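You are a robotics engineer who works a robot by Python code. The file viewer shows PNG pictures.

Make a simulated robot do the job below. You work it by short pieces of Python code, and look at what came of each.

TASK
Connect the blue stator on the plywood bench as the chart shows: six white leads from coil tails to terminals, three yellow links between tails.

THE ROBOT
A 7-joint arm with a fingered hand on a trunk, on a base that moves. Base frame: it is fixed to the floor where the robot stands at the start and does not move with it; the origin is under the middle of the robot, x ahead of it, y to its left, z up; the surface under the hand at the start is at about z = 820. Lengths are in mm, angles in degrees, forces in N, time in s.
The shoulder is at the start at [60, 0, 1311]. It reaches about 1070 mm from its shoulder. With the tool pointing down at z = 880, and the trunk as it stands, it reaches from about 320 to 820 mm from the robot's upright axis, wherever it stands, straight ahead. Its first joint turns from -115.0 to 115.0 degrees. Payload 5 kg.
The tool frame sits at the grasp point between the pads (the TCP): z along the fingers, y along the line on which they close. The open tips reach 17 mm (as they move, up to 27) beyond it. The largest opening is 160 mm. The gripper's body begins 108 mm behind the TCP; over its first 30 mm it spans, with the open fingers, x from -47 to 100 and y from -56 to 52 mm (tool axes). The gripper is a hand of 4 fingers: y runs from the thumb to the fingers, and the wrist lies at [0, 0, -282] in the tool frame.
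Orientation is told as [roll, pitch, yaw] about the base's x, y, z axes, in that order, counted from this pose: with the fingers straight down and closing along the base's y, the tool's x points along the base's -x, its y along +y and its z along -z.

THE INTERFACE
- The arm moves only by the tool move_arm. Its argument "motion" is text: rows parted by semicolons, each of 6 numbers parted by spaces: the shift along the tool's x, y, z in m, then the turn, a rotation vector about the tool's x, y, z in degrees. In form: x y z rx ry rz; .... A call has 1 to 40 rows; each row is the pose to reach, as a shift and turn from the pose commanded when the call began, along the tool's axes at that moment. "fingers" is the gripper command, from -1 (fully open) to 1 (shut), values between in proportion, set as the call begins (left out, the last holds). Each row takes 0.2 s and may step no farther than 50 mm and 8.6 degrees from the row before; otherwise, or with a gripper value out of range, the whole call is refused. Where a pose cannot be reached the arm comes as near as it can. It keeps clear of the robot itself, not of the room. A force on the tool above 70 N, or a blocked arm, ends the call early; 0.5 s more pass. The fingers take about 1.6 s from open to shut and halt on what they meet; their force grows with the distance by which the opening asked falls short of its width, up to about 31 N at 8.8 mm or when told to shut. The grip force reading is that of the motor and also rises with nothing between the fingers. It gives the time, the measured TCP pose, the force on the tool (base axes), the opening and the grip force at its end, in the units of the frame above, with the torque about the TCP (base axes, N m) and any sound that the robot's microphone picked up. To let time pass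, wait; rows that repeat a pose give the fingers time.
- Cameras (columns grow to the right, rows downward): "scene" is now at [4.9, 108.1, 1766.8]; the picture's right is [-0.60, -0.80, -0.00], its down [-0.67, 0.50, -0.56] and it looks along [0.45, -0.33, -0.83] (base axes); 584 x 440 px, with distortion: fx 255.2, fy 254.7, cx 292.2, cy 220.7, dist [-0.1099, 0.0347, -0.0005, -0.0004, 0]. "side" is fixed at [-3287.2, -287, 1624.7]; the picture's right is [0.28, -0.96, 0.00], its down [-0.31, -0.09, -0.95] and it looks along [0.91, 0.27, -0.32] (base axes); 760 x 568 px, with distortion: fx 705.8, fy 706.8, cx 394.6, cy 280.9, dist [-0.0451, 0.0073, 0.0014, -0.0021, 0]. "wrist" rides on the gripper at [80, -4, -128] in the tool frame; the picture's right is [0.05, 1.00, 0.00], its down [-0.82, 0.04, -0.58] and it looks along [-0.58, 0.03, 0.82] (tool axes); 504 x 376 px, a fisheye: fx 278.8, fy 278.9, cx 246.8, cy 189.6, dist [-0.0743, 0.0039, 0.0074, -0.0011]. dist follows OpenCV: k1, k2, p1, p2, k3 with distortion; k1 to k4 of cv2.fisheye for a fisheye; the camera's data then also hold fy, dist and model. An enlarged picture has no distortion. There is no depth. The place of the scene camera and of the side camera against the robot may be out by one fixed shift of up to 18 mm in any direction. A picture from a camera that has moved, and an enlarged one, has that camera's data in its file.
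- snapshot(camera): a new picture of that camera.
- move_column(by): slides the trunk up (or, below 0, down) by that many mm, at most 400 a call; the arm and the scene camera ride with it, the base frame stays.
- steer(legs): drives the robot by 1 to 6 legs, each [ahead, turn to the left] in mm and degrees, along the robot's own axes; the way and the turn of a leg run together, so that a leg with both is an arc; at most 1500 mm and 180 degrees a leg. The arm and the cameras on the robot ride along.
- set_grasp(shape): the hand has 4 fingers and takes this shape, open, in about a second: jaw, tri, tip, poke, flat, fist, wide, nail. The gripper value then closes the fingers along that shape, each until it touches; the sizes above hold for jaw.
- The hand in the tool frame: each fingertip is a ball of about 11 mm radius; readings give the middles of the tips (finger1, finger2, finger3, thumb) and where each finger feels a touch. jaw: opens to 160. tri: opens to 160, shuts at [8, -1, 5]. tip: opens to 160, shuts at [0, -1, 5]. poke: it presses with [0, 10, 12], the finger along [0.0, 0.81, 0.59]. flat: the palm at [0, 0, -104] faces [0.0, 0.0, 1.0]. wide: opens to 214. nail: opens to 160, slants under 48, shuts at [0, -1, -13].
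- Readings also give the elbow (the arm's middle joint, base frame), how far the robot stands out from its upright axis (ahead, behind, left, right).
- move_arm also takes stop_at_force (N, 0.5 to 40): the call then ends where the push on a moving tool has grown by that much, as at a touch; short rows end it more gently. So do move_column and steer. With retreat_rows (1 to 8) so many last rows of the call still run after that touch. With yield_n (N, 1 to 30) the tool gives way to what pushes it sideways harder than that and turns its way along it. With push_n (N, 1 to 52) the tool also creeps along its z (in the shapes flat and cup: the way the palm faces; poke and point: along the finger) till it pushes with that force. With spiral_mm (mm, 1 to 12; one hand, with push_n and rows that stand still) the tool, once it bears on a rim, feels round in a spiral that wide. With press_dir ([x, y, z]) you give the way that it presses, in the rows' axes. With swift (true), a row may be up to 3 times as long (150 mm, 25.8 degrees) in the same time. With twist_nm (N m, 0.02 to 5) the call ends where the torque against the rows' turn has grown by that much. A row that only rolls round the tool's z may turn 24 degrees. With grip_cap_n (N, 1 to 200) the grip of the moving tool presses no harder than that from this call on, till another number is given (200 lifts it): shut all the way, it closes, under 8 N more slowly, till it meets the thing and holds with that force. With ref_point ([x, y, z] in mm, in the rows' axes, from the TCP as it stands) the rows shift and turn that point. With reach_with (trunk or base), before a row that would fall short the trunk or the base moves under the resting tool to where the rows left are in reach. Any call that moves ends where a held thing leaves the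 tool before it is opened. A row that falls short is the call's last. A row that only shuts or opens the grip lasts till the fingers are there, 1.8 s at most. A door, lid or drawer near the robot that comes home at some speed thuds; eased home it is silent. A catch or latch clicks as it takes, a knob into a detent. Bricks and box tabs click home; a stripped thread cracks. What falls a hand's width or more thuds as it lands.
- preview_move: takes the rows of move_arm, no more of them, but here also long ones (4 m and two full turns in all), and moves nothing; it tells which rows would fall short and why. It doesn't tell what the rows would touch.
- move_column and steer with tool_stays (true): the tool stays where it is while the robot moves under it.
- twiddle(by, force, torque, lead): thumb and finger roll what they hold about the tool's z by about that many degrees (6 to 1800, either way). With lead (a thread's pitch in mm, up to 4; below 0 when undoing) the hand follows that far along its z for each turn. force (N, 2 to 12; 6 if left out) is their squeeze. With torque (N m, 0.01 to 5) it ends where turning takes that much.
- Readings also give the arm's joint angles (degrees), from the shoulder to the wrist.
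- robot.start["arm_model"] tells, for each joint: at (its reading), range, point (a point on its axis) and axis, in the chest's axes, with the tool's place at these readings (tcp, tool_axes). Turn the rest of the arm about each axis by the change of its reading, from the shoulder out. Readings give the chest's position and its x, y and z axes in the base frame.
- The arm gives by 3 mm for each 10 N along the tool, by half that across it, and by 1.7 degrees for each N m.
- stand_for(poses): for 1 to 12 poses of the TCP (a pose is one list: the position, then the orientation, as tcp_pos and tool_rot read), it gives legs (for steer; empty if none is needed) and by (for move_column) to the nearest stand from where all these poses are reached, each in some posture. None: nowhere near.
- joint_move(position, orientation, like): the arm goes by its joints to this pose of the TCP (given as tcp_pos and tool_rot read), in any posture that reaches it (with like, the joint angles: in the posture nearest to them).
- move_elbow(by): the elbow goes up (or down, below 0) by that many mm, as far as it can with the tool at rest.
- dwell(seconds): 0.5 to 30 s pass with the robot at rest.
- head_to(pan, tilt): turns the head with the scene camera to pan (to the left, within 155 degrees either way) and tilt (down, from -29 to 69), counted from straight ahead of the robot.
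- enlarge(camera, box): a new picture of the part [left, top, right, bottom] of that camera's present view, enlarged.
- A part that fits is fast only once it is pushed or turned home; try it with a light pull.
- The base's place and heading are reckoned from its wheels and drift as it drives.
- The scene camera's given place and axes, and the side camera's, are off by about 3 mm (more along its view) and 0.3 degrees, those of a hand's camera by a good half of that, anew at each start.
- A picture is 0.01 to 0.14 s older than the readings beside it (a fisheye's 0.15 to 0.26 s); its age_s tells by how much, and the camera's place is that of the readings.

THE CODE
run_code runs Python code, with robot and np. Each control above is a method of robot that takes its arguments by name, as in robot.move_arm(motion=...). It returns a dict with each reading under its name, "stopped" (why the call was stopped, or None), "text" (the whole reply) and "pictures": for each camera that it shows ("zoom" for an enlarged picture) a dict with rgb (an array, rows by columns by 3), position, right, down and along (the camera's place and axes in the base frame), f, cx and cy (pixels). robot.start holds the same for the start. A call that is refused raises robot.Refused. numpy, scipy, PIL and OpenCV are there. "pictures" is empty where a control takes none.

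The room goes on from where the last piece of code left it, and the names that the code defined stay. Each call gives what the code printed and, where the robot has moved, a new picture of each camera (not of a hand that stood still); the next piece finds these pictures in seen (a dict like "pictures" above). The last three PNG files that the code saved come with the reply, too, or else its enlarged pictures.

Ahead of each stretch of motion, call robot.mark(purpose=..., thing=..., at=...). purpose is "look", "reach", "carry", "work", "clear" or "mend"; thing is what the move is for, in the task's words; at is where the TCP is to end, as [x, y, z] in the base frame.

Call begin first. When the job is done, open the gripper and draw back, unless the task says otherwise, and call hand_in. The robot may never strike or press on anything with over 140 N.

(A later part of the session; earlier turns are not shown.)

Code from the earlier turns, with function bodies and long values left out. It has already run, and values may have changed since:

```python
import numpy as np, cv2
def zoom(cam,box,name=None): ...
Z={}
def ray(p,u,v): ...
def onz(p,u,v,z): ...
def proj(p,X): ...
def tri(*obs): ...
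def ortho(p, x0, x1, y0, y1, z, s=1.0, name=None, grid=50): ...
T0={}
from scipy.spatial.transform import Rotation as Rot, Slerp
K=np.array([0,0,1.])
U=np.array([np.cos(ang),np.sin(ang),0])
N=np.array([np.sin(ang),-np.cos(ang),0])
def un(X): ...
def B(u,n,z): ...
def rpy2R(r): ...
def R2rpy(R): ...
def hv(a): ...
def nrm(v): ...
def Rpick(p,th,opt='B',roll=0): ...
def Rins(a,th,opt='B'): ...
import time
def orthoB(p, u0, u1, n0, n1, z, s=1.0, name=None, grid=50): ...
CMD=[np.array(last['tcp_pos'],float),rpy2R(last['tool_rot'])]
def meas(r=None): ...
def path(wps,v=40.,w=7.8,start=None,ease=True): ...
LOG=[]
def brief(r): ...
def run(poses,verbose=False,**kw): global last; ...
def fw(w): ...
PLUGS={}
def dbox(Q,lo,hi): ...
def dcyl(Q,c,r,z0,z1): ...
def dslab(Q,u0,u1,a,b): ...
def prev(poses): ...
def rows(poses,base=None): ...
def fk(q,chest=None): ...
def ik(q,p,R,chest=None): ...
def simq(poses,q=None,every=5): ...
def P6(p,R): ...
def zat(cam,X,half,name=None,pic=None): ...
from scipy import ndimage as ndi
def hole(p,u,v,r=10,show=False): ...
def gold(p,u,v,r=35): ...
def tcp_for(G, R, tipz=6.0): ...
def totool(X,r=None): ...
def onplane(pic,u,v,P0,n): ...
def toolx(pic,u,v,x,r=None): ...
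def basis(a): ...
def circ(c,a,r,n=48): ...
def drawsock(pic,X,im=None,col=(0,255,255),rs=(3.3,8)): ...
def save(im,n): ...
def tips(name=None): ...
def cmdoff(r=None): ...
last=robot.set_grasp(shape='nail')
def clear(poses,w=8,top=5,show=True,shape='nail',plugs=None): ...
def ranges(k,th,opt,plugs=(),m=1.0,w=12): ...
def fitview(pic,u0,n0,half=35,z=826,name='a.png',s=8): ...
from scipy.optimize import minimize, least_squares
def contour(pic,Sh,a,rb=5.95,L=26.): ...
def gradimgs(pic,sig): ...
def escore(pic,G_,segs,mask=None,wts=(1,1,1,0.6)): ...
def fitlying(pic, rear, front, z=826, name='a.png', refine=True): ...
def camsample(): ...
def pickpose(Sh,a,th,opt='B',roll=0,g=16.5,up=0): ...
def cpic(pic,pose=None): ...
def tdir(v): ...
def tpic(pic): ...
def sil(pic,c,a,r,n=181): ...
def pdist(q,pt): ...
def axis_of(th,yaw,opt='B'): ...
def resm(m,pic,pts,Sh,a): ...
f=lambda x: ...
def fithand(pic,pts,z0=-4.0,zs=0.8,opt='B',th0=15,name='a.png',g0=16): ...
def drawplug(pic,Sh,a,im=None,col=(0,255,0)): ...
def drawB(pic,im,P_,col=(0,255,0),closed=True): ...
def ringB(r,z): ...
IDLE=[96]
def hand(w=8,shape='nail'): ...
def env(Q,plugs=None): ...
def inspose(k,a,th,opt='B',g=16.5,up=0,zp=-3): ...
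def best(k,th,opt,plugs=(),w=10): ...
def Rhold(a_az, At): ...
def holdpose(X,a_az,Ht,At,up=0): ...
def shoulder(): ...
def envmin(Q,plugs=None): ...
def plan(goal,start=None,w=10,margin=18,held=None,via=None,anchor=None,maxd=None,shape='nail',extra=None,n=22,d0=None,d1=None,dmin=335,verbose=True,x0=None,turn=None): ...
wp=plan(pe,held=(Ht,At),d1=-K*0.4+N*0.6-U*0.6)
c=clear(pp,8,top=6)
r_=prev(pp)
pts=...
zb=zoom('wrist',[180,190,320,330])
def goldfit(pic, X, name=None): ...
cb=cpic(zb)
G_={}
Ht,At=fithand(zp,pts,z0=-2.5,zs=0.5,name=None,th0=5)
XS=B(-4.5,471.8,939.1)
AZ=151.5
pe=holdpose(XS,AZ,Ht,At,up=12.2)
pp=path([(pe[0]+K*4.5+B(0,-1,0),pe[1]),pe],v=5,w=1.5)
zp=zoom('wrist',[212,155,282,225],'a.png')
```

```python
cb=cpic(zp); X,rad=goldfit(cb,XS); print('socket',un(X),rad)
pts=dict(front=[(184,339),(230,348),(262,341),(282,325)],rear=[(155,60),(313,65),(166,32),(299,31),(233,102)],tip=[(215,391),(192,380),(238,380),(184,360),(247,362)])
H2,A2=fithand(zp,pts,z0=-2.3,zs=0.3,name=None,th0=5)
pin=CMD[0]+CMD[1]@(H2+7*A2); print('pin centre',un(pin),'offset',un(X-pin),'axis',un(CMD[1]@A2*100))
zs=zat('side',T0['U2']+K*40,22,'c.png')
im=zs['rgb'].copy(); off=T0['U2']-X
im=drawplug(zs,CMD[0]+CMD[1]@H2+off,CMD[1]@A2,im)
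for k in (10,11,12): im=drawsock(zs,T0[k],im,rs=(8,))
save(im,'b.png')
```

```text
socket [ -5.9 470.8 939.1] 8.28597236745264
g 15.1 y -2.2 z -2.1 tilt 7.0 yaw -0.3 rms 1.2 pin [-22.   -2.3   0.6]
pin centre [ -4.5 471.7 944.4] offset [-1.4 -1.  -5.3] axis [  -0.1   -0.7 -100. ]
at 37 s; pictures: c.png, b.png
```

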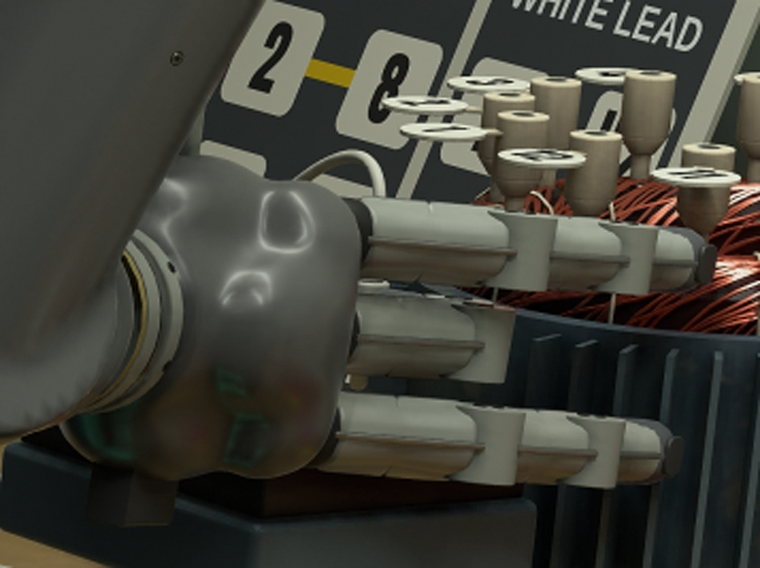

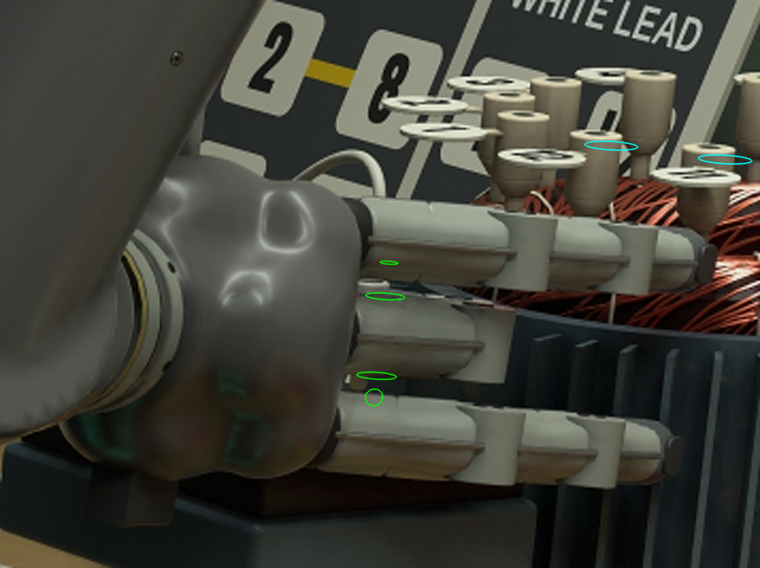

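```python
robot.mark(purpose='work',thing='white lead into terminal U2',at=[float(x) for x in CMD[0]-K*12])
p0,Rc=CMD[0].copy(),CMD[1]; d=hv(AZ+90)*0.85+hv(AZ)*0.7
pp=[(p0+d*min(1,(i+1)/2)-K*h,Rc) for i,h in enumerate([0.3,1,2.2,3.6,5,6.5,8,9.5,11,12.5,14,15.5])]
r=run(pp,stop_at_force=6,verbose=True); time.sleep(0.5)
print('went',un(meas()[0]-p0))
zp=zoom('wrist',[212,150,282,220],'a.png'); zs=zat('side',T0['U2']+K*40,22,'c.png')
```

```text
time: 39.3
tcp_pos: [267.8, -391.8, 960.4]
tool_rot: [1.8, 82.0, 153.4]
contact_force: [0.6, -0.5, 1.4]
torque: [-0.01, 0.0, -0.03]
width: 1.6
grip_force: 19.7
shape: nail
fingertips: [[30.3, 95.6, 5.1], [0.6, 12.0, -10.4], [-30.2, 94.6, 5.0], [-0.1, -14.7, -12.6]]
touch: [-, [-2.7, 4.3, -1.6], -, [-0.8, -7.1, -1.3]]
joint angles: [89.4, 85.0, -5.7, 120.0, -20.6, -122.3, 112.7]
elbow: [59.4, -387.0, 1369.8]
joints allow a turn about the tool's z of: [80.0, -330.0]
trunk travel left (down, up): [-985.0, 5.0]
robot x, y, heading: [-1.0, 2.4, -0.1]
stands out: [302.0, 302.0, 345.0, 495.0]
chest position: [-0.7, -0.1, 1375.9]
chest axes: [[1.0, 0.0, 0.0], [0.0, 1.0, 0.0001], [0.0, -0.0001, 1.0]]
head pan, tilt: [-36.7, 56.2]
stopped in row 9: the force on the tool changed by as much as was asked; the commanded pose now lies on the row's line, as far along as the tool got
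t 39.3 un [ -6.2 474.5 960.4] err [0. 0. 0.] rot err [0. 0. 0.] F [0.6, -0.5, 1.4] w 1.6 g 19.7 stop stopped in row 9: the force on the tool changed by as much as was asked; the commanded pose now lies on the row's line, as far along as the tool got
went [-0.7 -0.2 -5.9]
at 39 s; pictures: scene, wrist, side, a.png, c.png
```

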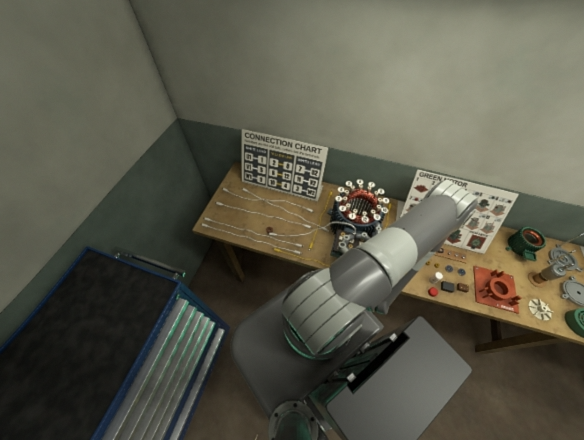

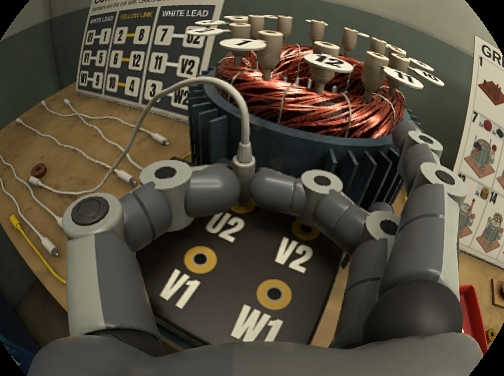

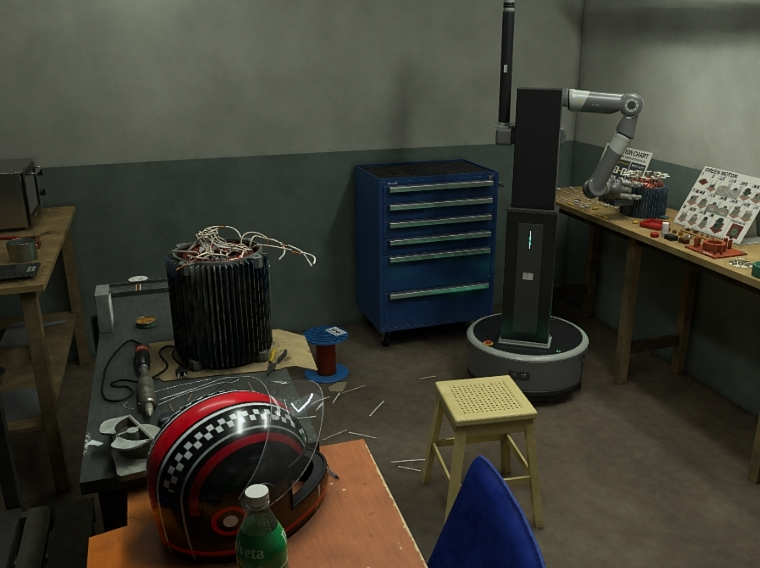

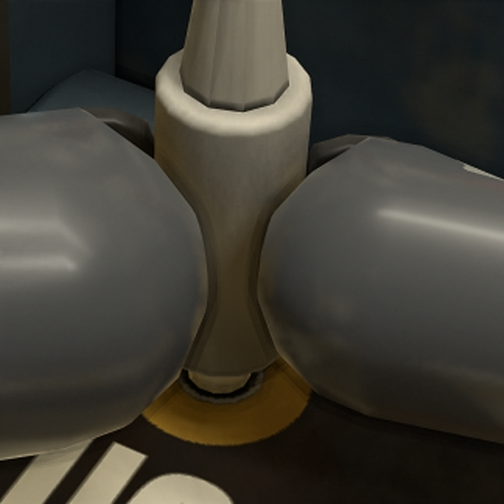

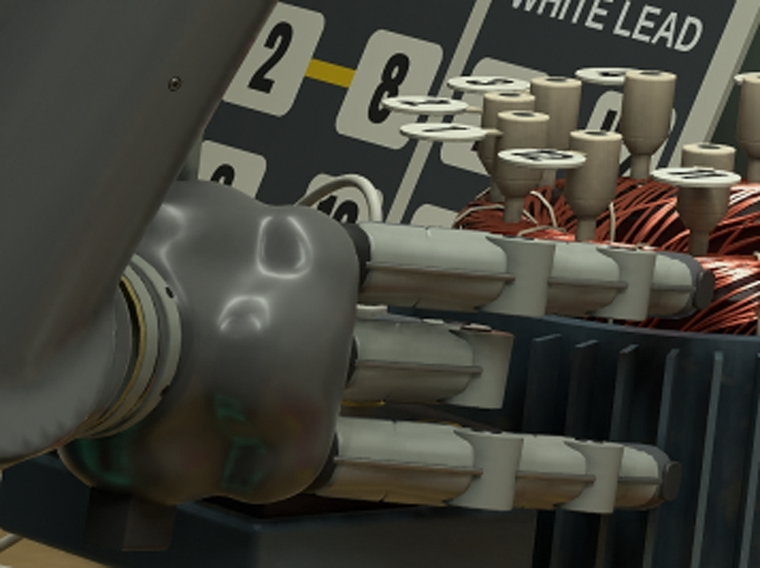

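```python
p0,Rc=CMD[0].copy(),CMD[1]
pp=[(p0-K*h,Rc) for h in np.arange(1,12.1,1.0)]
r=run(pp,stop_at_force=16,verbose=False); time.sleep(0.3)
print('went',un(meas()[0]-p0))
zp=zoom('wrist',[212,150,282,220],'a.png'); zs=zat('side',T0['U2']+K*40,22,'c.png')
```

```text
t 41.9 un [ -7.  475.3 950.3] err [-0.2 -1.1  1.9] rot err [-0.2 -0.1  0. ] F [-0.6, -1.1, 10.8] w 1.7 g 19.8 stop None
went [ -0.8   0.8 -10.1]
at 42 s; pictures: scene, wrist, side, a.png, c.png
```

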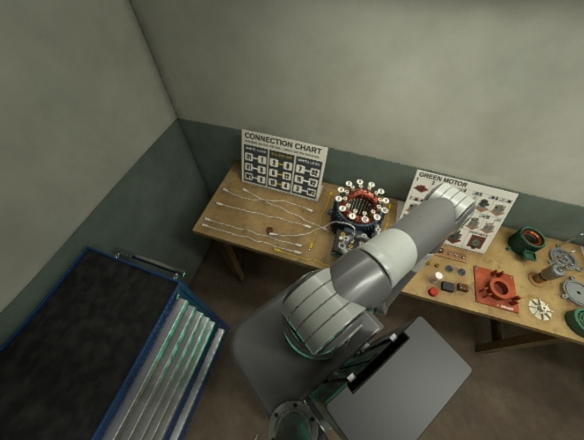

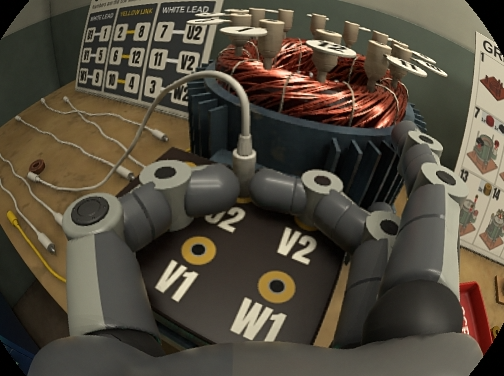

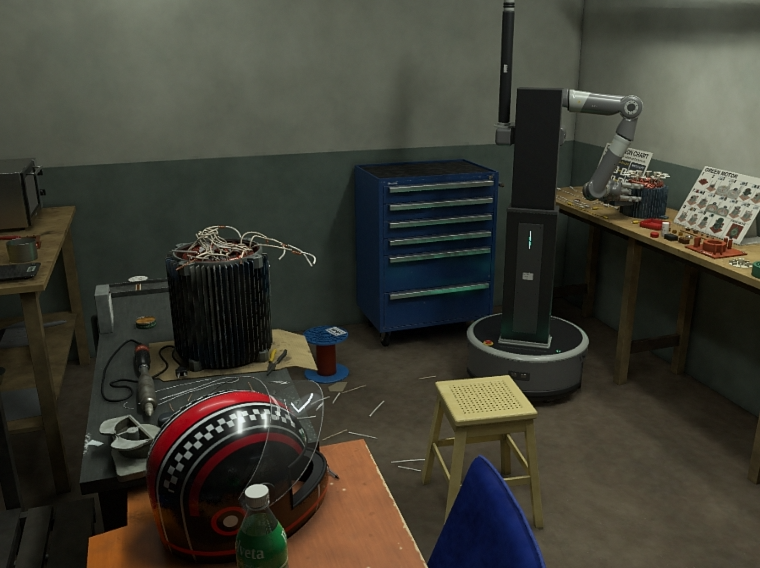

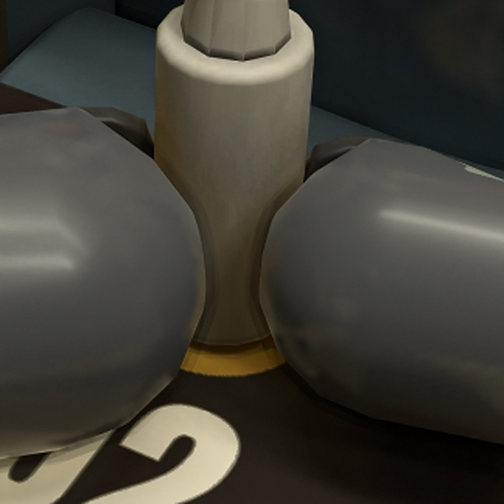

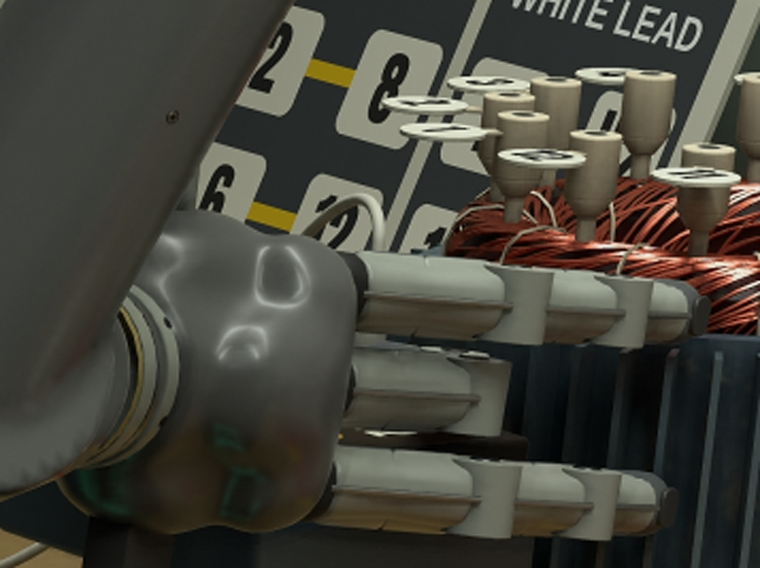

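```python
print([l for l in LOG[-1][2].split('\n') if not l.startswith(('joint','chest','elbow','stands','robot','trunk','head'))])
p0,Rc=CMD[0].copy(),CMD[1]
r=run([(p0+K*h,Rc) for h in (1.5,2.7,3.5,3.5,3.5)]); print(r.get('mean force'), r.get('touch'))
zp=zoom('wrist',[212,150,282,220],'a.png')
```

```text
['time: 41.9', 'tcp_pos: [267.6, -392.9, 950.3]', 'tool_rot: [2.3, 82.2, 153.9]', 'contact_force: [-0.6, -1.1, 10.8]', 'torque: [0.03, -0.01, 0.0]', 'width: 1.7', 'grip_force: 19.8', 'shape: nail', 'fingertips: [[29.9, 94.1, 4.5], [0.6, 12.0, -10.4], [-30.0, 94.0, 5.1], [-0.1, -14.7, -12.6]]', 'touch: [-, [0.2, 5.3, -2.1], -, [1.1, -7.5, -1.5]]', 'heard: snap']
t 43.0 un [ -7.1 475.3 950.4] err [-0.3 -1.1 -1.5] rot err [ 0.   0.  -0.2] F [1.2, -2.2, 1.1] w 1.6 g 20.1 stop None
[0.99, -2.38, 1.67] [None, [0.4, 5.3, -0.9], None, [1.6, -6.7, -0.8]]
at 43 s; pictures: scene, wrist, side, a.png
```

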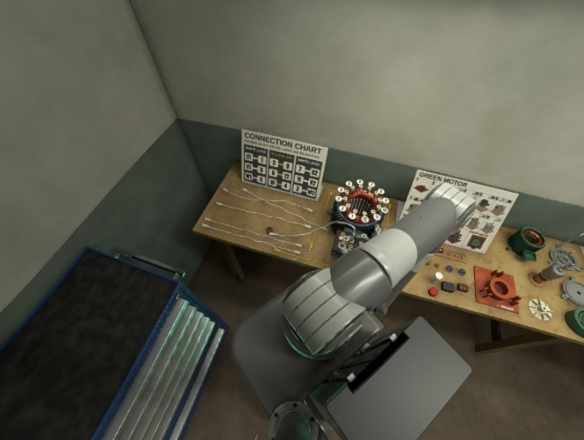

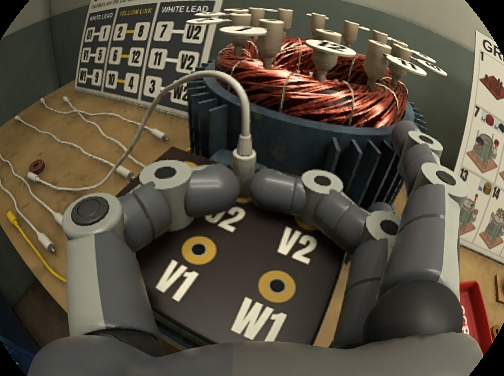

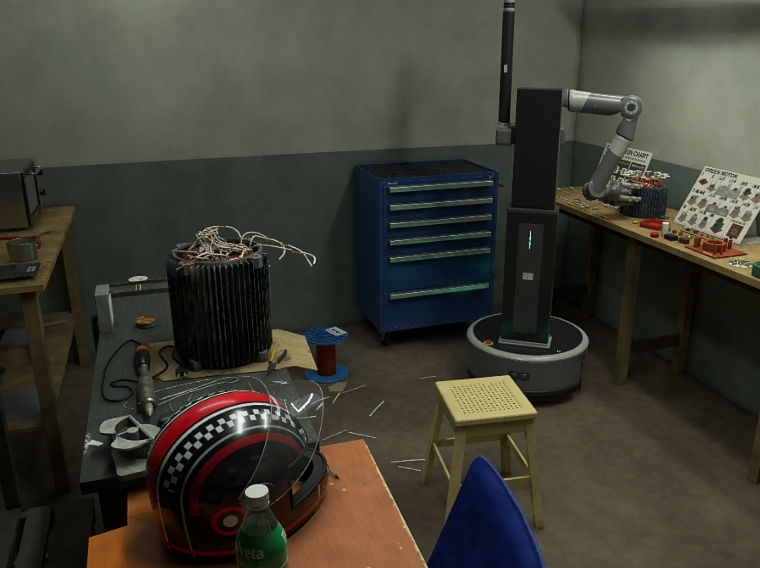

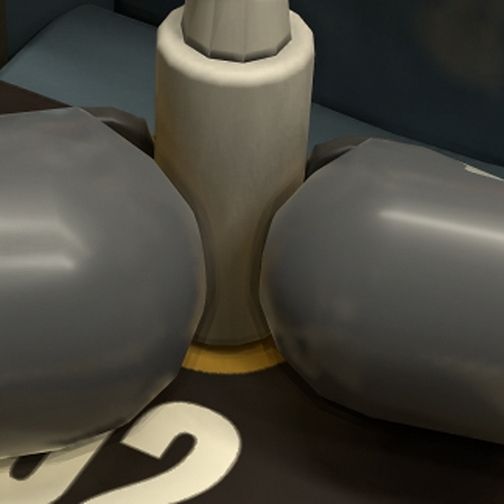

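```python
p0,Rc=CMD[0].copy(),CMD[1]
r=run([(p0+K*h,Rc) for h in (1.2,2.0,2.0,2.0)]); print(r.get('mean force'), r.get('touch'), r.get('heard'))
zp=zoom('wrist',[212,150,282,220],'a.png')
zf=zoom('wrist',[5,140,85,220],'b.png')
zh=zat('scene',B(330,460,826),45,'c.png')
```

```text
t 43.9 un [ -7.2 475.4 950.7] err [-0.3 -1.3 -3.2] rot err [ 0.1  0.1 -0.2] F [0.2, 0.9, -7.9] w 1.6 g 20.6 stop None
[0.38, 0.86, -7.6] [None, [0.2, 5.2, -2.1], None, [-1.5, -6.4, -1.0]] None
at 44 s; pictures: scene, wrist, side, a.png, b.png, c.png
```

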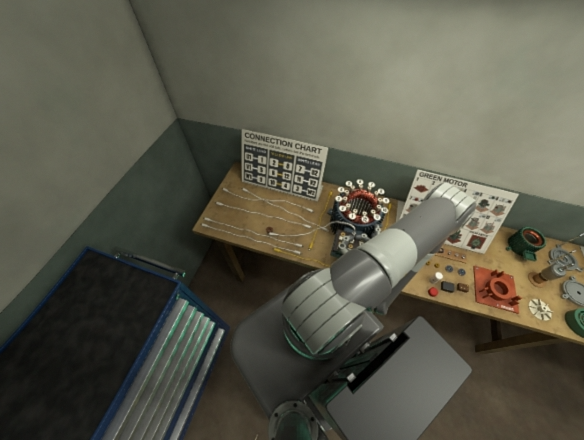

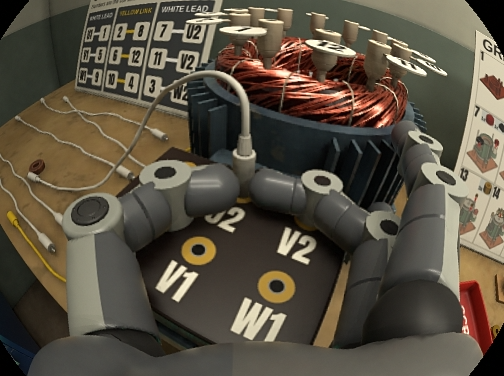

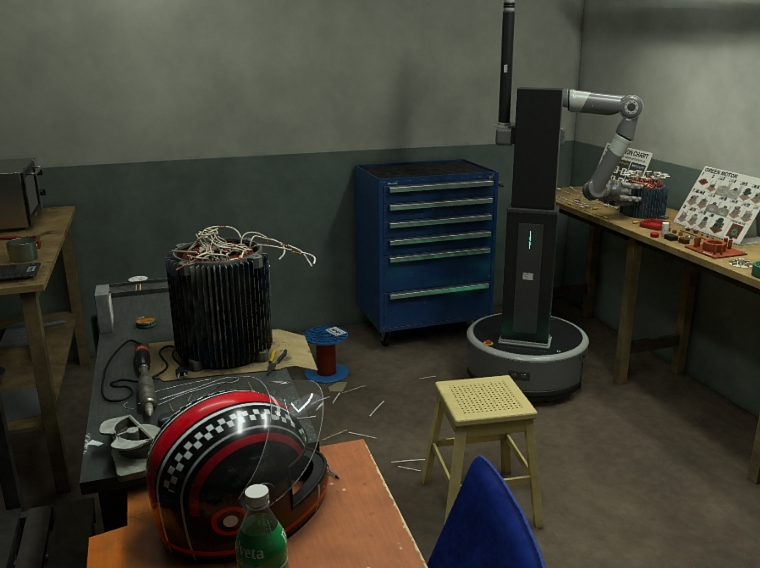

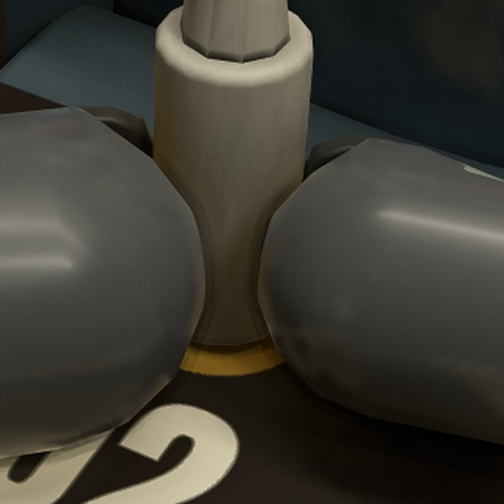

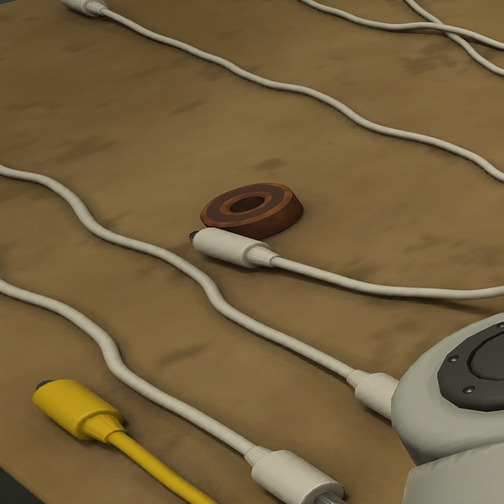

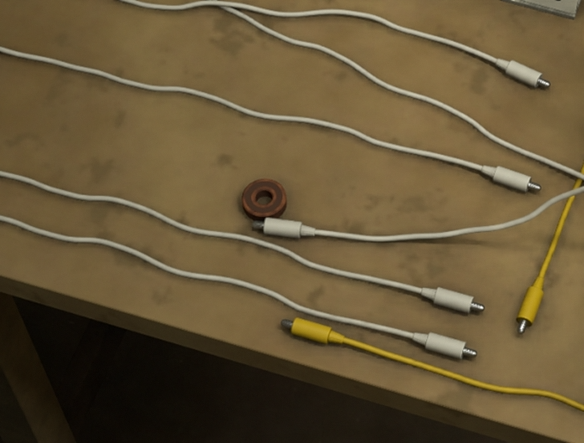

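```python
PLUGS['U2']=1
orthoB(zf,240,420,370,520,825,5,'a.png',20)
orthoB(zh,180,440,370,570,825,3.5,'b.png',20)
Sh,a=fitlying(zf,(252,254),(204,242),name='c.png')
```

```text
shoulder [352.  441.6 826. ] dir 44.8
at 44 s; pictures: a.png, b.png, c.png
```

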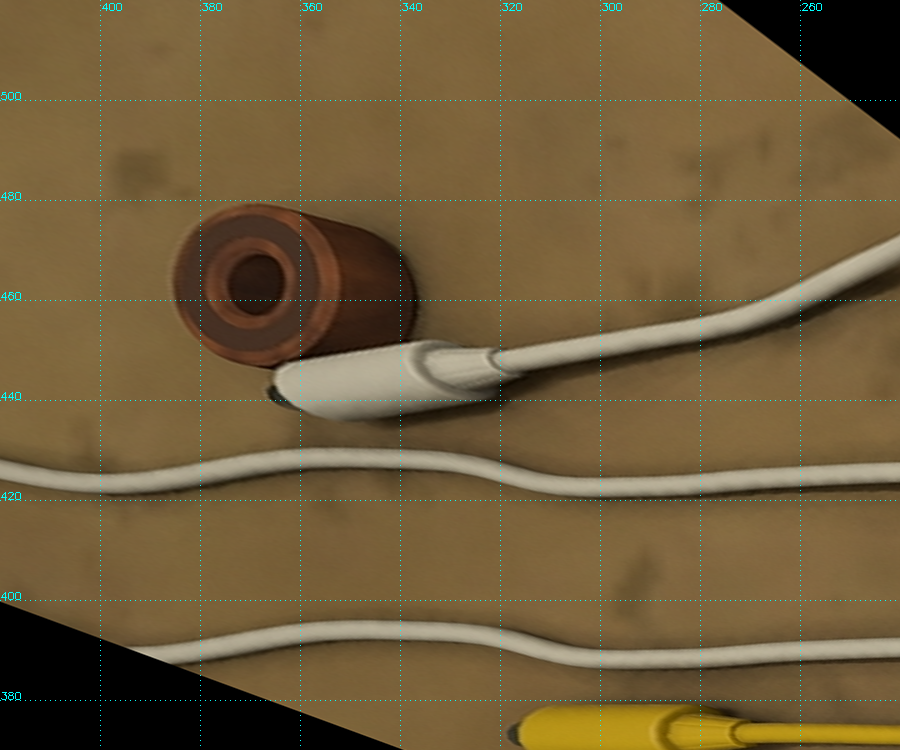

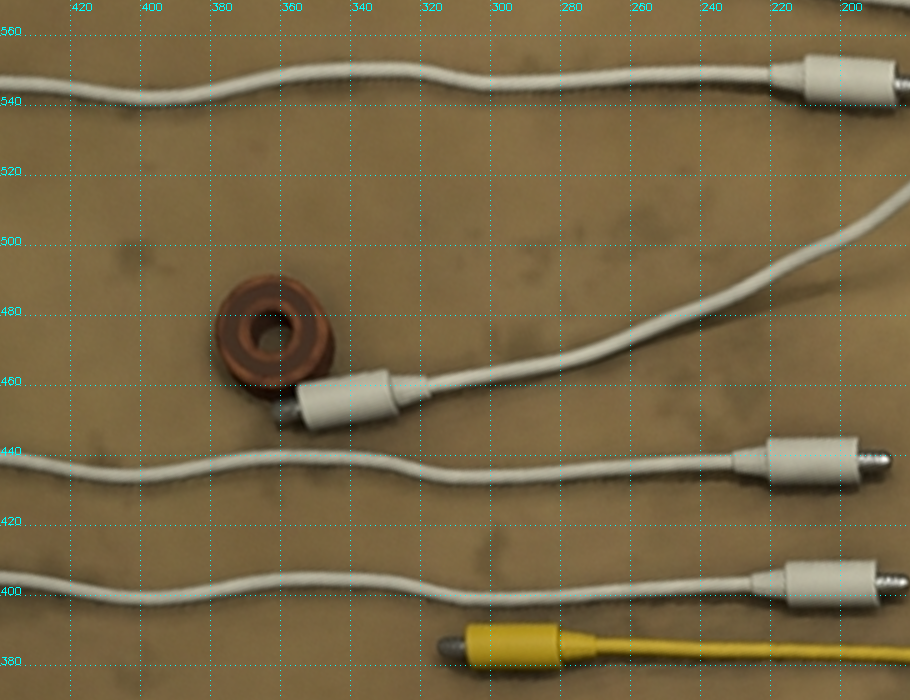

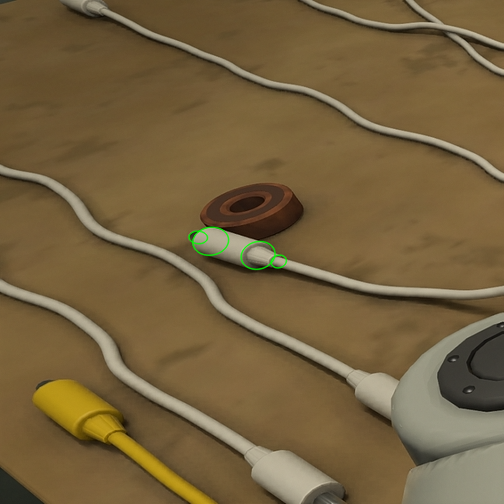

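```python
GT=np.array([0,-1.5,-4.5])
Sh=B(353,444,826); a=hv(44.8)
back=(CMD[0]+hv(AZ)*22+K*10,CMD[1])
pg=pickpose(Sh,hv(38),10,'B',6,g=19,up=25)
p7=inspose(7,200,6,'B',up=25)
IDLE[0]=125
for turn in (-1,1):
    wp=plan(pg,start=back,w=18,turn=turn); pp=[back]+path(wp,start=back,v=80,w=16,ease=False); print(turn,len(pp)); clear(pp,18); prev(pp); q=simq(pp,every=5)
    for t2 in (1,-1):
        wp2=plan(p7,start=pg,w=8,turn=t2,anchor=T0['U2']+K*40,maxd=330); p2=path(wp2,start=pg,v=80,w=16,ease=False); print('  then',t2,len(p2)); clear(p2); prev(pp+p2); simq(p2,q,50)
```

```text
cost 54.0 mid [[29.0, 488.0, 1003.0], [122.0, 467.0, 982.0], [232.0, 442.0, 929.0]]
-1 11
clear: board-th 14@0, plugU2-f2 18@1, labels-f2 22@2, table-th 26@10, stator-f2 37@1
every row is in reach
fingertips at the last pose, as now bent (base frame): [[448.0, -113.0, 846.0], [521.0, -163.0, 858.0], [495.0, -78.0, 856.0], [538.0, -185.0, 857.0]]
0 [  91.5   85.1   -7.3  121.3  -22.4 -124.2  112.4] elbow [-187.3  343.8 1370.1] wrist [-140.3  205.1 1003.1] 
5 [ 112.   144.4   65.7  132.    73.6 -182.5   95.6] elbow [-110.  180. 1052.] wrist [ 251.3  292.2 1165.9] 
10 [ -14.   162.5  228.4  100.3   61.9 -152.2   82.7] elbow [ 169.5  113.  1014.7] wrist [ 287.3  474.4 1122.6] 
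cost 234.7 mid [[215.0, 480.0, 988.0], [127.0, 525.0, 1090.0], [49.0, 597.0, 1113.0]]
  then 1 11
clear: labels-idle 18@8, tails-idle 22@7, wall-idle 47@10, coil-idle 47@5, board-idle 52@2
every row is in reach
fingertips at the last pose, as now bent (base frame): [[417.0, -657.0, 1094.0], [371.0, -587.0, 1066.0], [411.0, -660.0, 1034.0], [360.0, -561.0, 1066.0]]
0 [ -16.1  163.2  231.4  111.5   70.  -169.2   79.7] elbow [ 166.7  108.1 1012.7] wrist [ 254.9  453.1 1184.1] 
10 [  70.7  138.6  209.5   56.2  180.6 -205.8  -64.3] elbow [ -46.9  300.5 1108.6] wrist [-290.8  611.1 1095.3] 
cost 240.4 mid [[236.0, 481.0, 993.0], [169.0, 533.0, 1077.0], [79.0, 606.0, 1091.0]]
  then -1 12
clear: labels-box 18@10, tails-th 23@6, wall-idle 47@11, coil-th 50@5, poster-palm 62@11
would fall short: row 17, 18, 19, 20, 21, 22, 23 (row 17: the arm would meet the robot's body; short by 18.0 mm and 8.0 degrees; another posture of the arm reaches the last pose; with reach_with the robot looks for a place from which the rows are in reach)
fingertips at the last pose, as now bent (base frame): [[417.0, -657.0, 1094.0], [371.0, -587.0, 1066.0], [411.0, -660.0, 1034.0], [360.0, -561.0, 1066.0]]
0 [ -20.9  134.9  261.    98.7   62.4 -190.5   99.4] elbow [ 309.   141.  1107.3] wrist [ 241.1  525.9 1165.5] 
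11 [  69.2   89.2  327.2   56.2  -15.5 -145.5  186.2] elbow [ -67.7  404.7 1347.9] wrist [-290.8  611.1 1095.3] 
cost 87.7 mid [[78.0, 418.0, 1018.0], [172.0, 418.0, 1003.0], [258.0, 432.0, 931.0]]
1 15
clear: board-th 14@0, labels-idle 16@2, plugU2-f2 23@0, table-th 26@14, tails-wrist 32@9
every row is in reach
fingertips at the last pose, as now bent (base frame): [[448.0, -113.0, 846.0], [521.0, -163.0, 858.0], [495.0, -78.0, 856.0], [538.0, -185.0, 857.0]]
0 [  91.5   85.1   -7.3  121.3  -22.4 -124.2  112.4] elbow [-187.3  343.8 1370.1] wrist [-140.3  205.1 1003.1] 
5 [  61.5   82.1  -22.7  114.5  -28.8 -144.9   72. ] elbow [ -10.9  418.6 1393.3] wrist [-145.4  324.6 1033.8] 
10 [  10.7   89.8  -53.1  102.9  -25.9 -135.5   36.2] elbow [ 295.6  334.2 1353.4] wrist [  37.   517.9 1117.8] 
14 [ -30.4  115.1  -74.9  100.2  -19.8 -110.2   12.2] elbow [ 390.2  101.3 1202.2] wrist [ 287.3  474.4 1122.6] 
cost 234.7 mid [[215.0, 480.0, 988.0], [127.0, 525.0, 1090.0], [49.0, 597.0, 1113.0]]
  then 1 11
clear: labels-idle 18@8, tails-idle 22@7, wall-idle 47@10, coil-idle 47@5, board-idle 52@2
every row is in reach
fingertips at the last pose, as now bent (base frame): [[417.0, -657.0, 1094.0], [371.0, -587.0, 1066.0], [411.0, -660.0, 1034.0], [360.0, -561.0, 1066.0]]
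0 [ -33.9  117.7  -80.5  111.5  -17.4 -114.6   -1.6] elbow [ 387.1   80.7 1190. ] wrist [ 254.9  453.1 1184.1] 
10 [  63.9   93.6  -45.5   56.2   47.2 -197.1 -122.4] elbow [ -39.1  410.  1324.1] wrist [-290.8  611.1 1095.3] 
cost 240.4 mid [[236.0, 481.0, 993.0], [169.0, 533.0, 1077.0], [79.0, 606.0, 1091.0]]
  then -1 12
clear: labels-box 18@10, tails-th 23@6, wall-idle 47@11, coil-th 50@5, poster-palm 62@11
every row is in reach
fingertips at the last pose, as now bent (base frame): [[417.0, -657.0, 1094.0], [371.0, -587.0, 1066.0], [411.0, -660.0, 1034.0], [360.0, -561.0, 1066.0]]
0 [ -19.3  106.8  -75.4   98.7  -27.7 -119.5   22.3] elbow [ 391.8  171.6 1254.5] wrist [ 241.1  525.9 1165.5] 
11 [  77.5   85.5  -15.6   56.2  -44.7 -128.9  173. ] elbow [-110.2  389.5 1368.2] wrist [-290.8  611.1 1095.3]
at 44 s; pictures: scene, wrist, side
```

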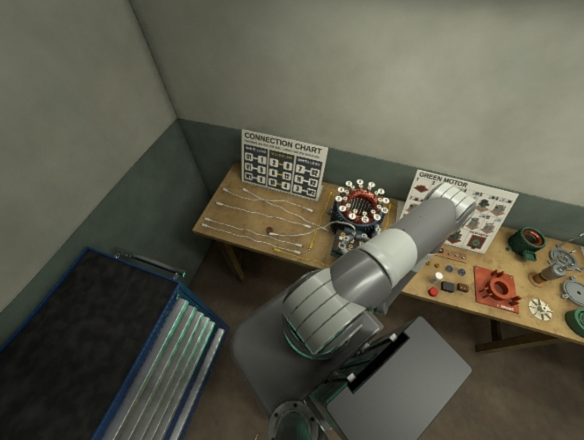

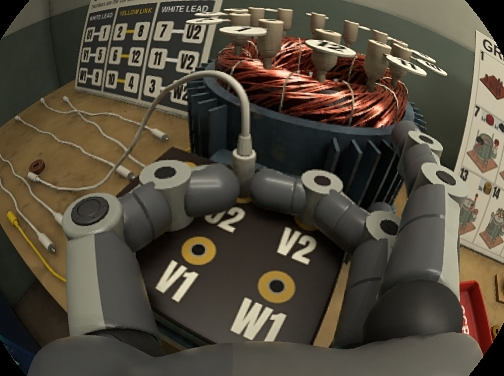

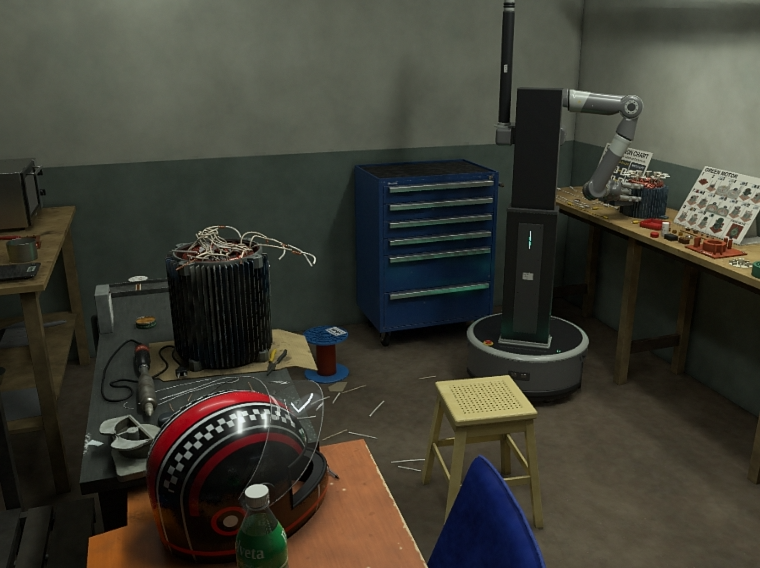

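```python
def dpoly(Q,P_,r=3):
    P_=np.array(P_,float); d=np.full(len(Q),1e9)
    for a_,b_ in zip(P_[:-1],P_[1:]):
        t=np.clip((Q-a_)@(b_-a_)/((b_-a_)@(b_-a_)),0,1); d=np.minimum(d,np.linalg.norm(Q-a_-t[:,None]*(b_-a_),axis=1))
    return d-r
cab=[(-5,476,975),(0,480,1000),(25,488,1012),(60,490,985),(100,488,915),(160,480,860),(250,460,828),(320,448,826)]
p0,Rc=CMD[0].copy(),CMD[1]
robot.mark(purpose='clear',thing='white lead at terminal U2',at=[float(x) for x in p0+hv(AZ)*22+K*8])
rel=[(p0-K*1.5,Rc),(p0-K*1.5,Rc),(p0-K*1+hv(AZ)*1,Rc),(p0+hv(AZ)*6+K*1,Rc),(p0+hv(AZ)*14+K*4,Rc),(p0+hv(AZ)*24+K*9,Rc)]
clear(rel,16)
wp=plan(pg,start=rel[-1],w=18,turn=-1,extra=lambda Q:dpoly(Q,cab),d0=hv(AZ)+K*0.6,d1=-K+U*0.4)
pp=path(wp,start=rel[-1],v=35,w=7.5); print(len(pp)); c=clear(pp,18); r_=prev(rel+pp)
if c>5 and 'every row' in r_['text']:
    r=run(rel,fingers=fw(18))
    robot.mark(purpose='reach',thing='other plug of the U2 lead',at=[float(x) for x in pg[0]])
    r=run(pp,verbose=True); time.sleep(0.3)
    zp=zat('wrist',Sh-13*a,50,'a.png')
```

```text
clear: board-th 2@0, plugU2-f2 5@0, stator-f2 18@0, labels-idle 40@0, coil-f2 45@0
cost 99.5 mid [[10.0, 459.0, 967.0], [121.0, 442.0, 965.0], [247.0, 431.0, 933.0]]
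24
clear: board-th 15@0, plugU2-f2 15@6, table-th 26@23, stator-th 42@5, labels-idle 55@0
every row is in reach
fingertips at the last pose, as now bent (base frame): [[448.0, -113.0, 846.0], [521.0, -163.0, 858.0], [495.0, -78.0, 856.0], [538.0, -185.0, 857.0]]
t 45.6 un [-16.3 453.5 961.5] err [ 0.7 -0.1 -1.4] rot err [ 0.   0.1 -0.1] F [-0.3, -1.0, -0.4] w 18.2 g 0.1 stop None
time: 51.8
tcp_pos: [529.0, -170.2, 845.8]
tool_rot: [5.9, -10.0, 36.9]
contact_force: [0.4, -0.1, -0.3]
torque: [-0.01, -0.02, 0.02]
width: 18.3
grip_force: 0.1
shape: nail
fingertips: [[30.4, 125.2, -14.8], [-0.7, 20.5, -10.9], [-30.6, 122.6, -12.8], [0.7, -22.4, -14.5]]
joint angles: [77.9, 101.1, 64.5, 100.4, 100.9, -69.2, 96.0]
elbow: [174.2, -362.5, 1282.2]
joints allow a turn about the tool's z of: [80.0, -180.0]
trunk travel left (down, up): [-985.0, 5.0]
robot x, y, heading: [-1.0, 2.4, -0.1]
stands out: [592.0, 302.0, 345.0, 435.0]
chest position: [0.7, -0.5, 1373.4]
chest axes: [[1.0, 0.0, -0.0001], [0.0, 1.0, 0.0001], [0.0001, -0.0001, 1.0]]
head pan, tilt: [-36.7, 56.2]
t 51.8 un [334.9 443.4 845.8] err [ 0.5 -0.2 -0.9] rot err [-0.1 -0.2 -0.1] F [0.4, -0.1, -0.3] w 18.3 g 0.1 stop None
at 52 s; pictures: scene, wrist, side, a.png
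```

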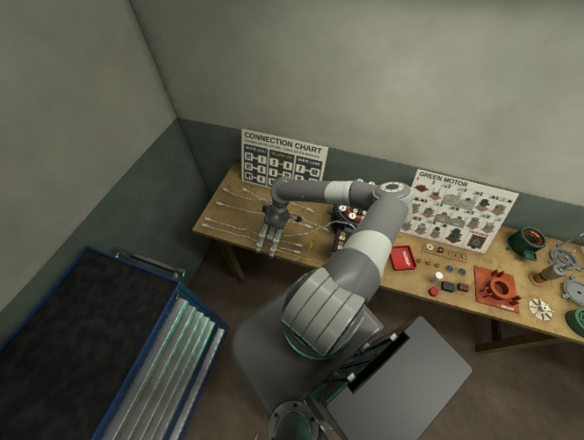

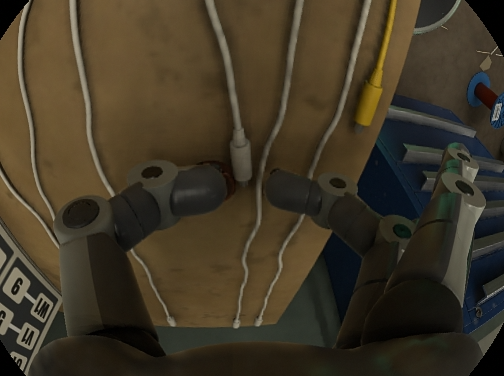

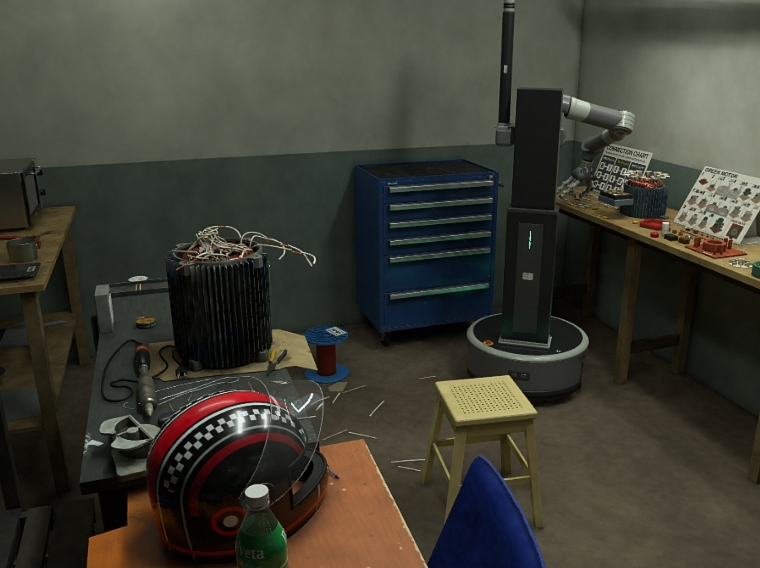

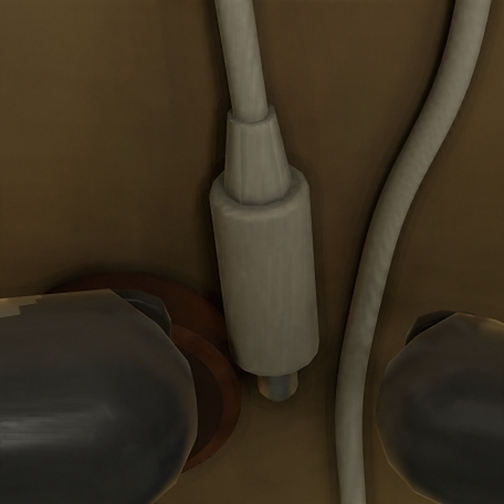

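```python
cb=cpic(zp)
Sh,a=fitlying(cb,(260,196),(274,348),name='a.png')
print('ring edge',[un(onz(cb,*q,830)) for q in [(170,328),(215,345),(238,385),(232,425),(190,468)]])
print('ring foot',[un(onz(cb,*q,820)) for q in [(50,291),(110,273),(165,279),(210,298)]])
print('cable2',[un(onz(cb,*q,822)) for q in [(352,480),(351,380),(368,290),(390,205),(430,130),(470,20)]])
print('tcp',un(CMD[0]))
tp=tpic(zp)
def tx(u,v,z): 
    o,d=ray(tp,u,v); return o+d*(z-o[2])/d[2]
print('nail th',tx(168,320,0),tx(160,298,0),tx(115,290,0),'nail f',tx(408,340,0),tx(420,317,0),tx(445,311,0))
```

```text
shoulder [354.  441.9 826. ] dir 44.7
ring edge [array([347.7, 456.1, 830. ]), array([350.5, 450.2, 830. ]), array([357.7, 446.7, 830. ]), array([365.3, 447. , 830. ]), array([374.1, 452.4, 830. ])]
ring foot [array([350.3, 471.5, 820. ]), array([347.1, 463.7, 820. ]), array([347.9, 456.5, 820. ]), array([351.1, 450.3, 820. ])]
cable2 [array([385.7, 426.6, 822. ]), array([364.3, 429.6, 822. ]), array([347.6, 429.5, 822. ]), array([333.6, 428.6, 822. ]), array([322.3, 425.4, 822. ]), array([307.6, 423.4, 822. ])]
tcp [334.7 443.  846.7]
nail th [  2.2 -14.4   0. ] [  5.  -15.3   0. ] [  5.7 -20.2   0. ] nail f [ 0.9 12.6  0. ] [ 4.  13.7 -0. ] [ 4.9 16.3  0. ]
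at 52 s; pictures: a.png
```

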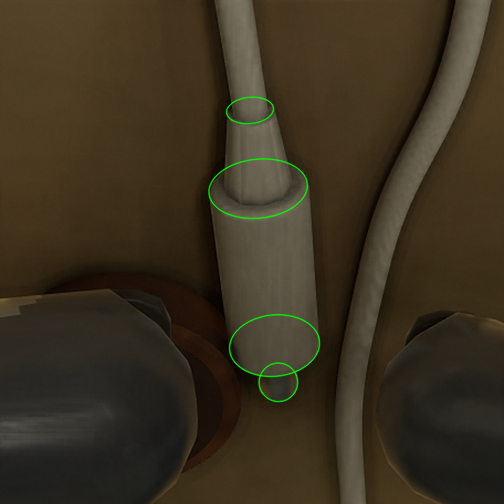

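```python
import re
def run(poses,verbose=False,**kw):
    global last
    prevp=(CMD[0].copy(),CMD[1])
    r=robot.move_arm(motion=rows(poses),**kw); last=r
    LOG.append((poses,kw,r['text'])); p,R=meas(r)
    if r['stopped']:
        m=re.search(r'row (\d+)',r['stopped']); i=int(m.group(1))-1 if m else len(poses)-1
        seq=[prevp]+list(poses[:i+1]); bestd=None
        for (a_,Ra),(b_,Rb) in zip(seq[:-1],seq[1:]):
            d=b_-a_; t=np.clip((p-a_)@d/(d@d+1e-9),0,1); e=np.linalg.norm(a_+t*d-p)
            if bestd is None or e<=bestd[0]: bestd=(e,a_+t*d,Slerp([0,1],Rot.from_matrix([Ra,Rb]))(t).as_matrix())
        CMD[0],CMD[1]=bestd[1],bestd[2]
    elif kw.get('push_n'):
        d=prevp[1]@np.array(kw['press_dir']); q=np.array(poses[-1][0],float)
        CMD[0],CMD[1]=q+d*((p-q)@d+0.25*kw['push_n']),poses[-1][1]
    else: CMD[0],CMD[1]=np.array(poses[-1][0],float),poses[-1][1]
    if verbose: print(r['text'])
    brief(r)
    ex=[l for l in r['text'].split('\n') if l.startswith(('heard','touch','mean force','fell','short','sank','spiral'))]
    if ex: print('   ',ex)
    return r
def brief(r):
    p,R=meas(r)
    print('t',r['time'],'un',un(p),'err',un(p-CMD[0]),'rot',Rot.from_matrix(R@CMD[1].T).as_rotvec(degrees=True),'F',r['contact_force'],'w',r['width'],'g',r['grip_force'],'elbow',un(r['elbow']).round(),'q',np.round(r['joint angles']),('STOP '+r['stopped'][:70]) if r['stopped'] else '')
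def pk(up,back=0): 
    R=Rpick(hv(40),10,'B',6); return Sh-a*(18.5+back)-nrm(np.cross(K,a))*3+K*up-R@GT,R
pp=[pk(h,b) for h,b in ((21,1),(16,2),(12,2),(8,1.5),(5,0.7),(3,0),(1.5,0),(0.5,0),(-0.5,0),(-1.5,0),(-2.5,0),(-3.5,0))]
r=run(pp,stop_at_force=3.0); time.sleep(0.3)
zz=tips('a.png')
```

```text
t 54.2 un [337.5 445.2 820.7] err [ 0.6 -0.7 -0. ] rot [-0.2 -0.1  0. ] F [-0.6, 0.4, 0.3] w 19.0 g 0.0 elbow [ -57.  391. 1265.] q [ 77. 104.  64.  97.  99. -69.  92.] STOP stopped in row 10: the force on the tool changed by as much as was ask
    ['touch: [-, -, -, [5.9, -24.1, -3.6]]']
at 54 s; pictures: scene, wrist, side, a.png
```

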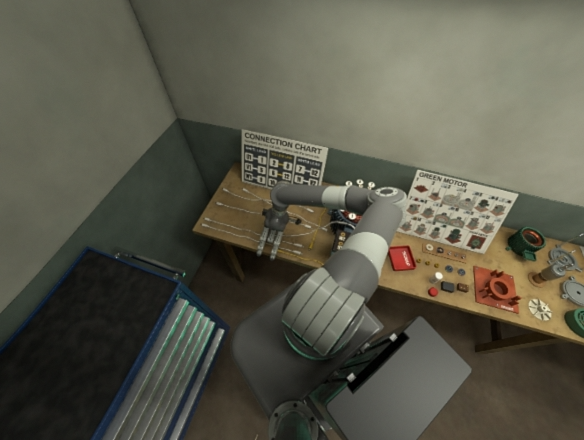

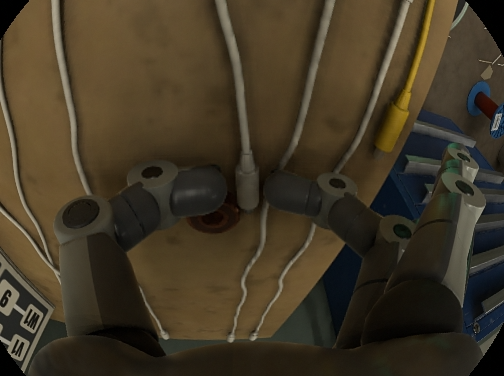

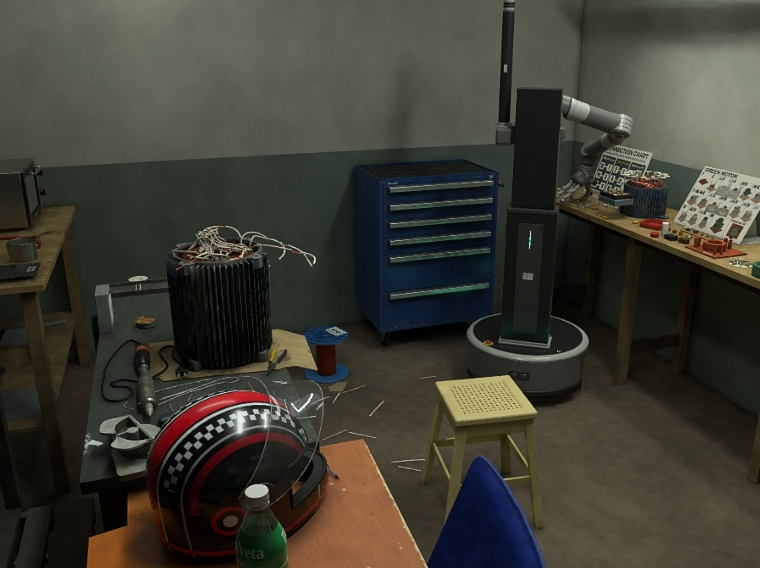

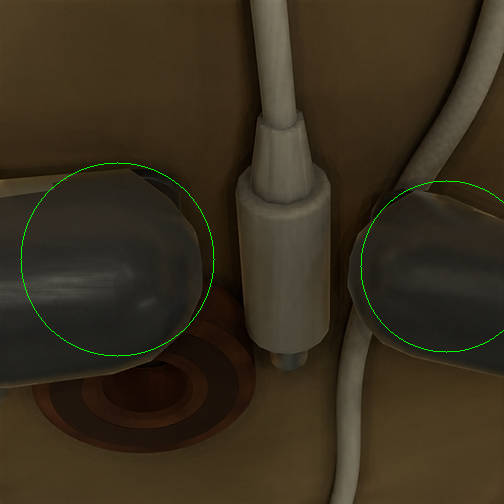

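```python
def grab(lift=(4,11,19,27,35,40),drift=None):
    r=run([tuple(CMD)]*3,fingers=1,grip_cap_n=8,push_n=3,press_dir=tdir(-K))
    print('   tips',r['fingertips'])
    return r
r=grab()
if r['width']>2.0:
    robot.mark(purpose='carry',thing='other plug of the U2 lead to tail 7',at=[float(x) for x in T0[7]+K*17])
    p0,Rc=CMD[0].copy(),CMD[1]
    r=run([(p0+K*h-U*d,Rc) for h,d in ((4,0),(11,0),(19,1),(27,2),(33,4))])
time.sleep(0.3)
zp=zoom('wrist',[212,140,282,210],'a.png')
```

```text
t 56.5 un [336.9 445.8 820.7] err [ 0.1 -0.1  0.7] rot [-0.3 -0.1 -0.2] F [-0.7, 0.3, 3.0] w 5.0 g 7.7 elbow [ -57.  391. 1265.] q [ 77. 104.  64.  96.  99. -68.  92.] 
    ['mean force: [-0.61, 0.72, 3.1]', 'touch: [[31.9, 96.6, 5.0], [-3.3, 4.4, -5.7], -, [-0.4, -6.2, -8.3]]']
   tips [[30.1, 106.0, -0.2], [-0.3, 11.5, -12.0], [-30.1, 101.1, 1.6], [0.1, -16.6, -13.5]]
t 57.8 un [333.7 446.8 852.4] err [ 0.8  0.9 -0.6] rot [ 0.1  0.1 -0.1] F [-0.4, -0.2, 0.8] w 4.4 g 8.1 elbow [ -66.  393. 1286.] q [ 78. 101.  65. 100. 103. -70.  94.] 
    ['touch: [-, [-3.2, 3.4, -5.2], -, [-0.8, -6.3, -6.6]]']
at 58 s; pictures: scene, wrist, side, a.png
```

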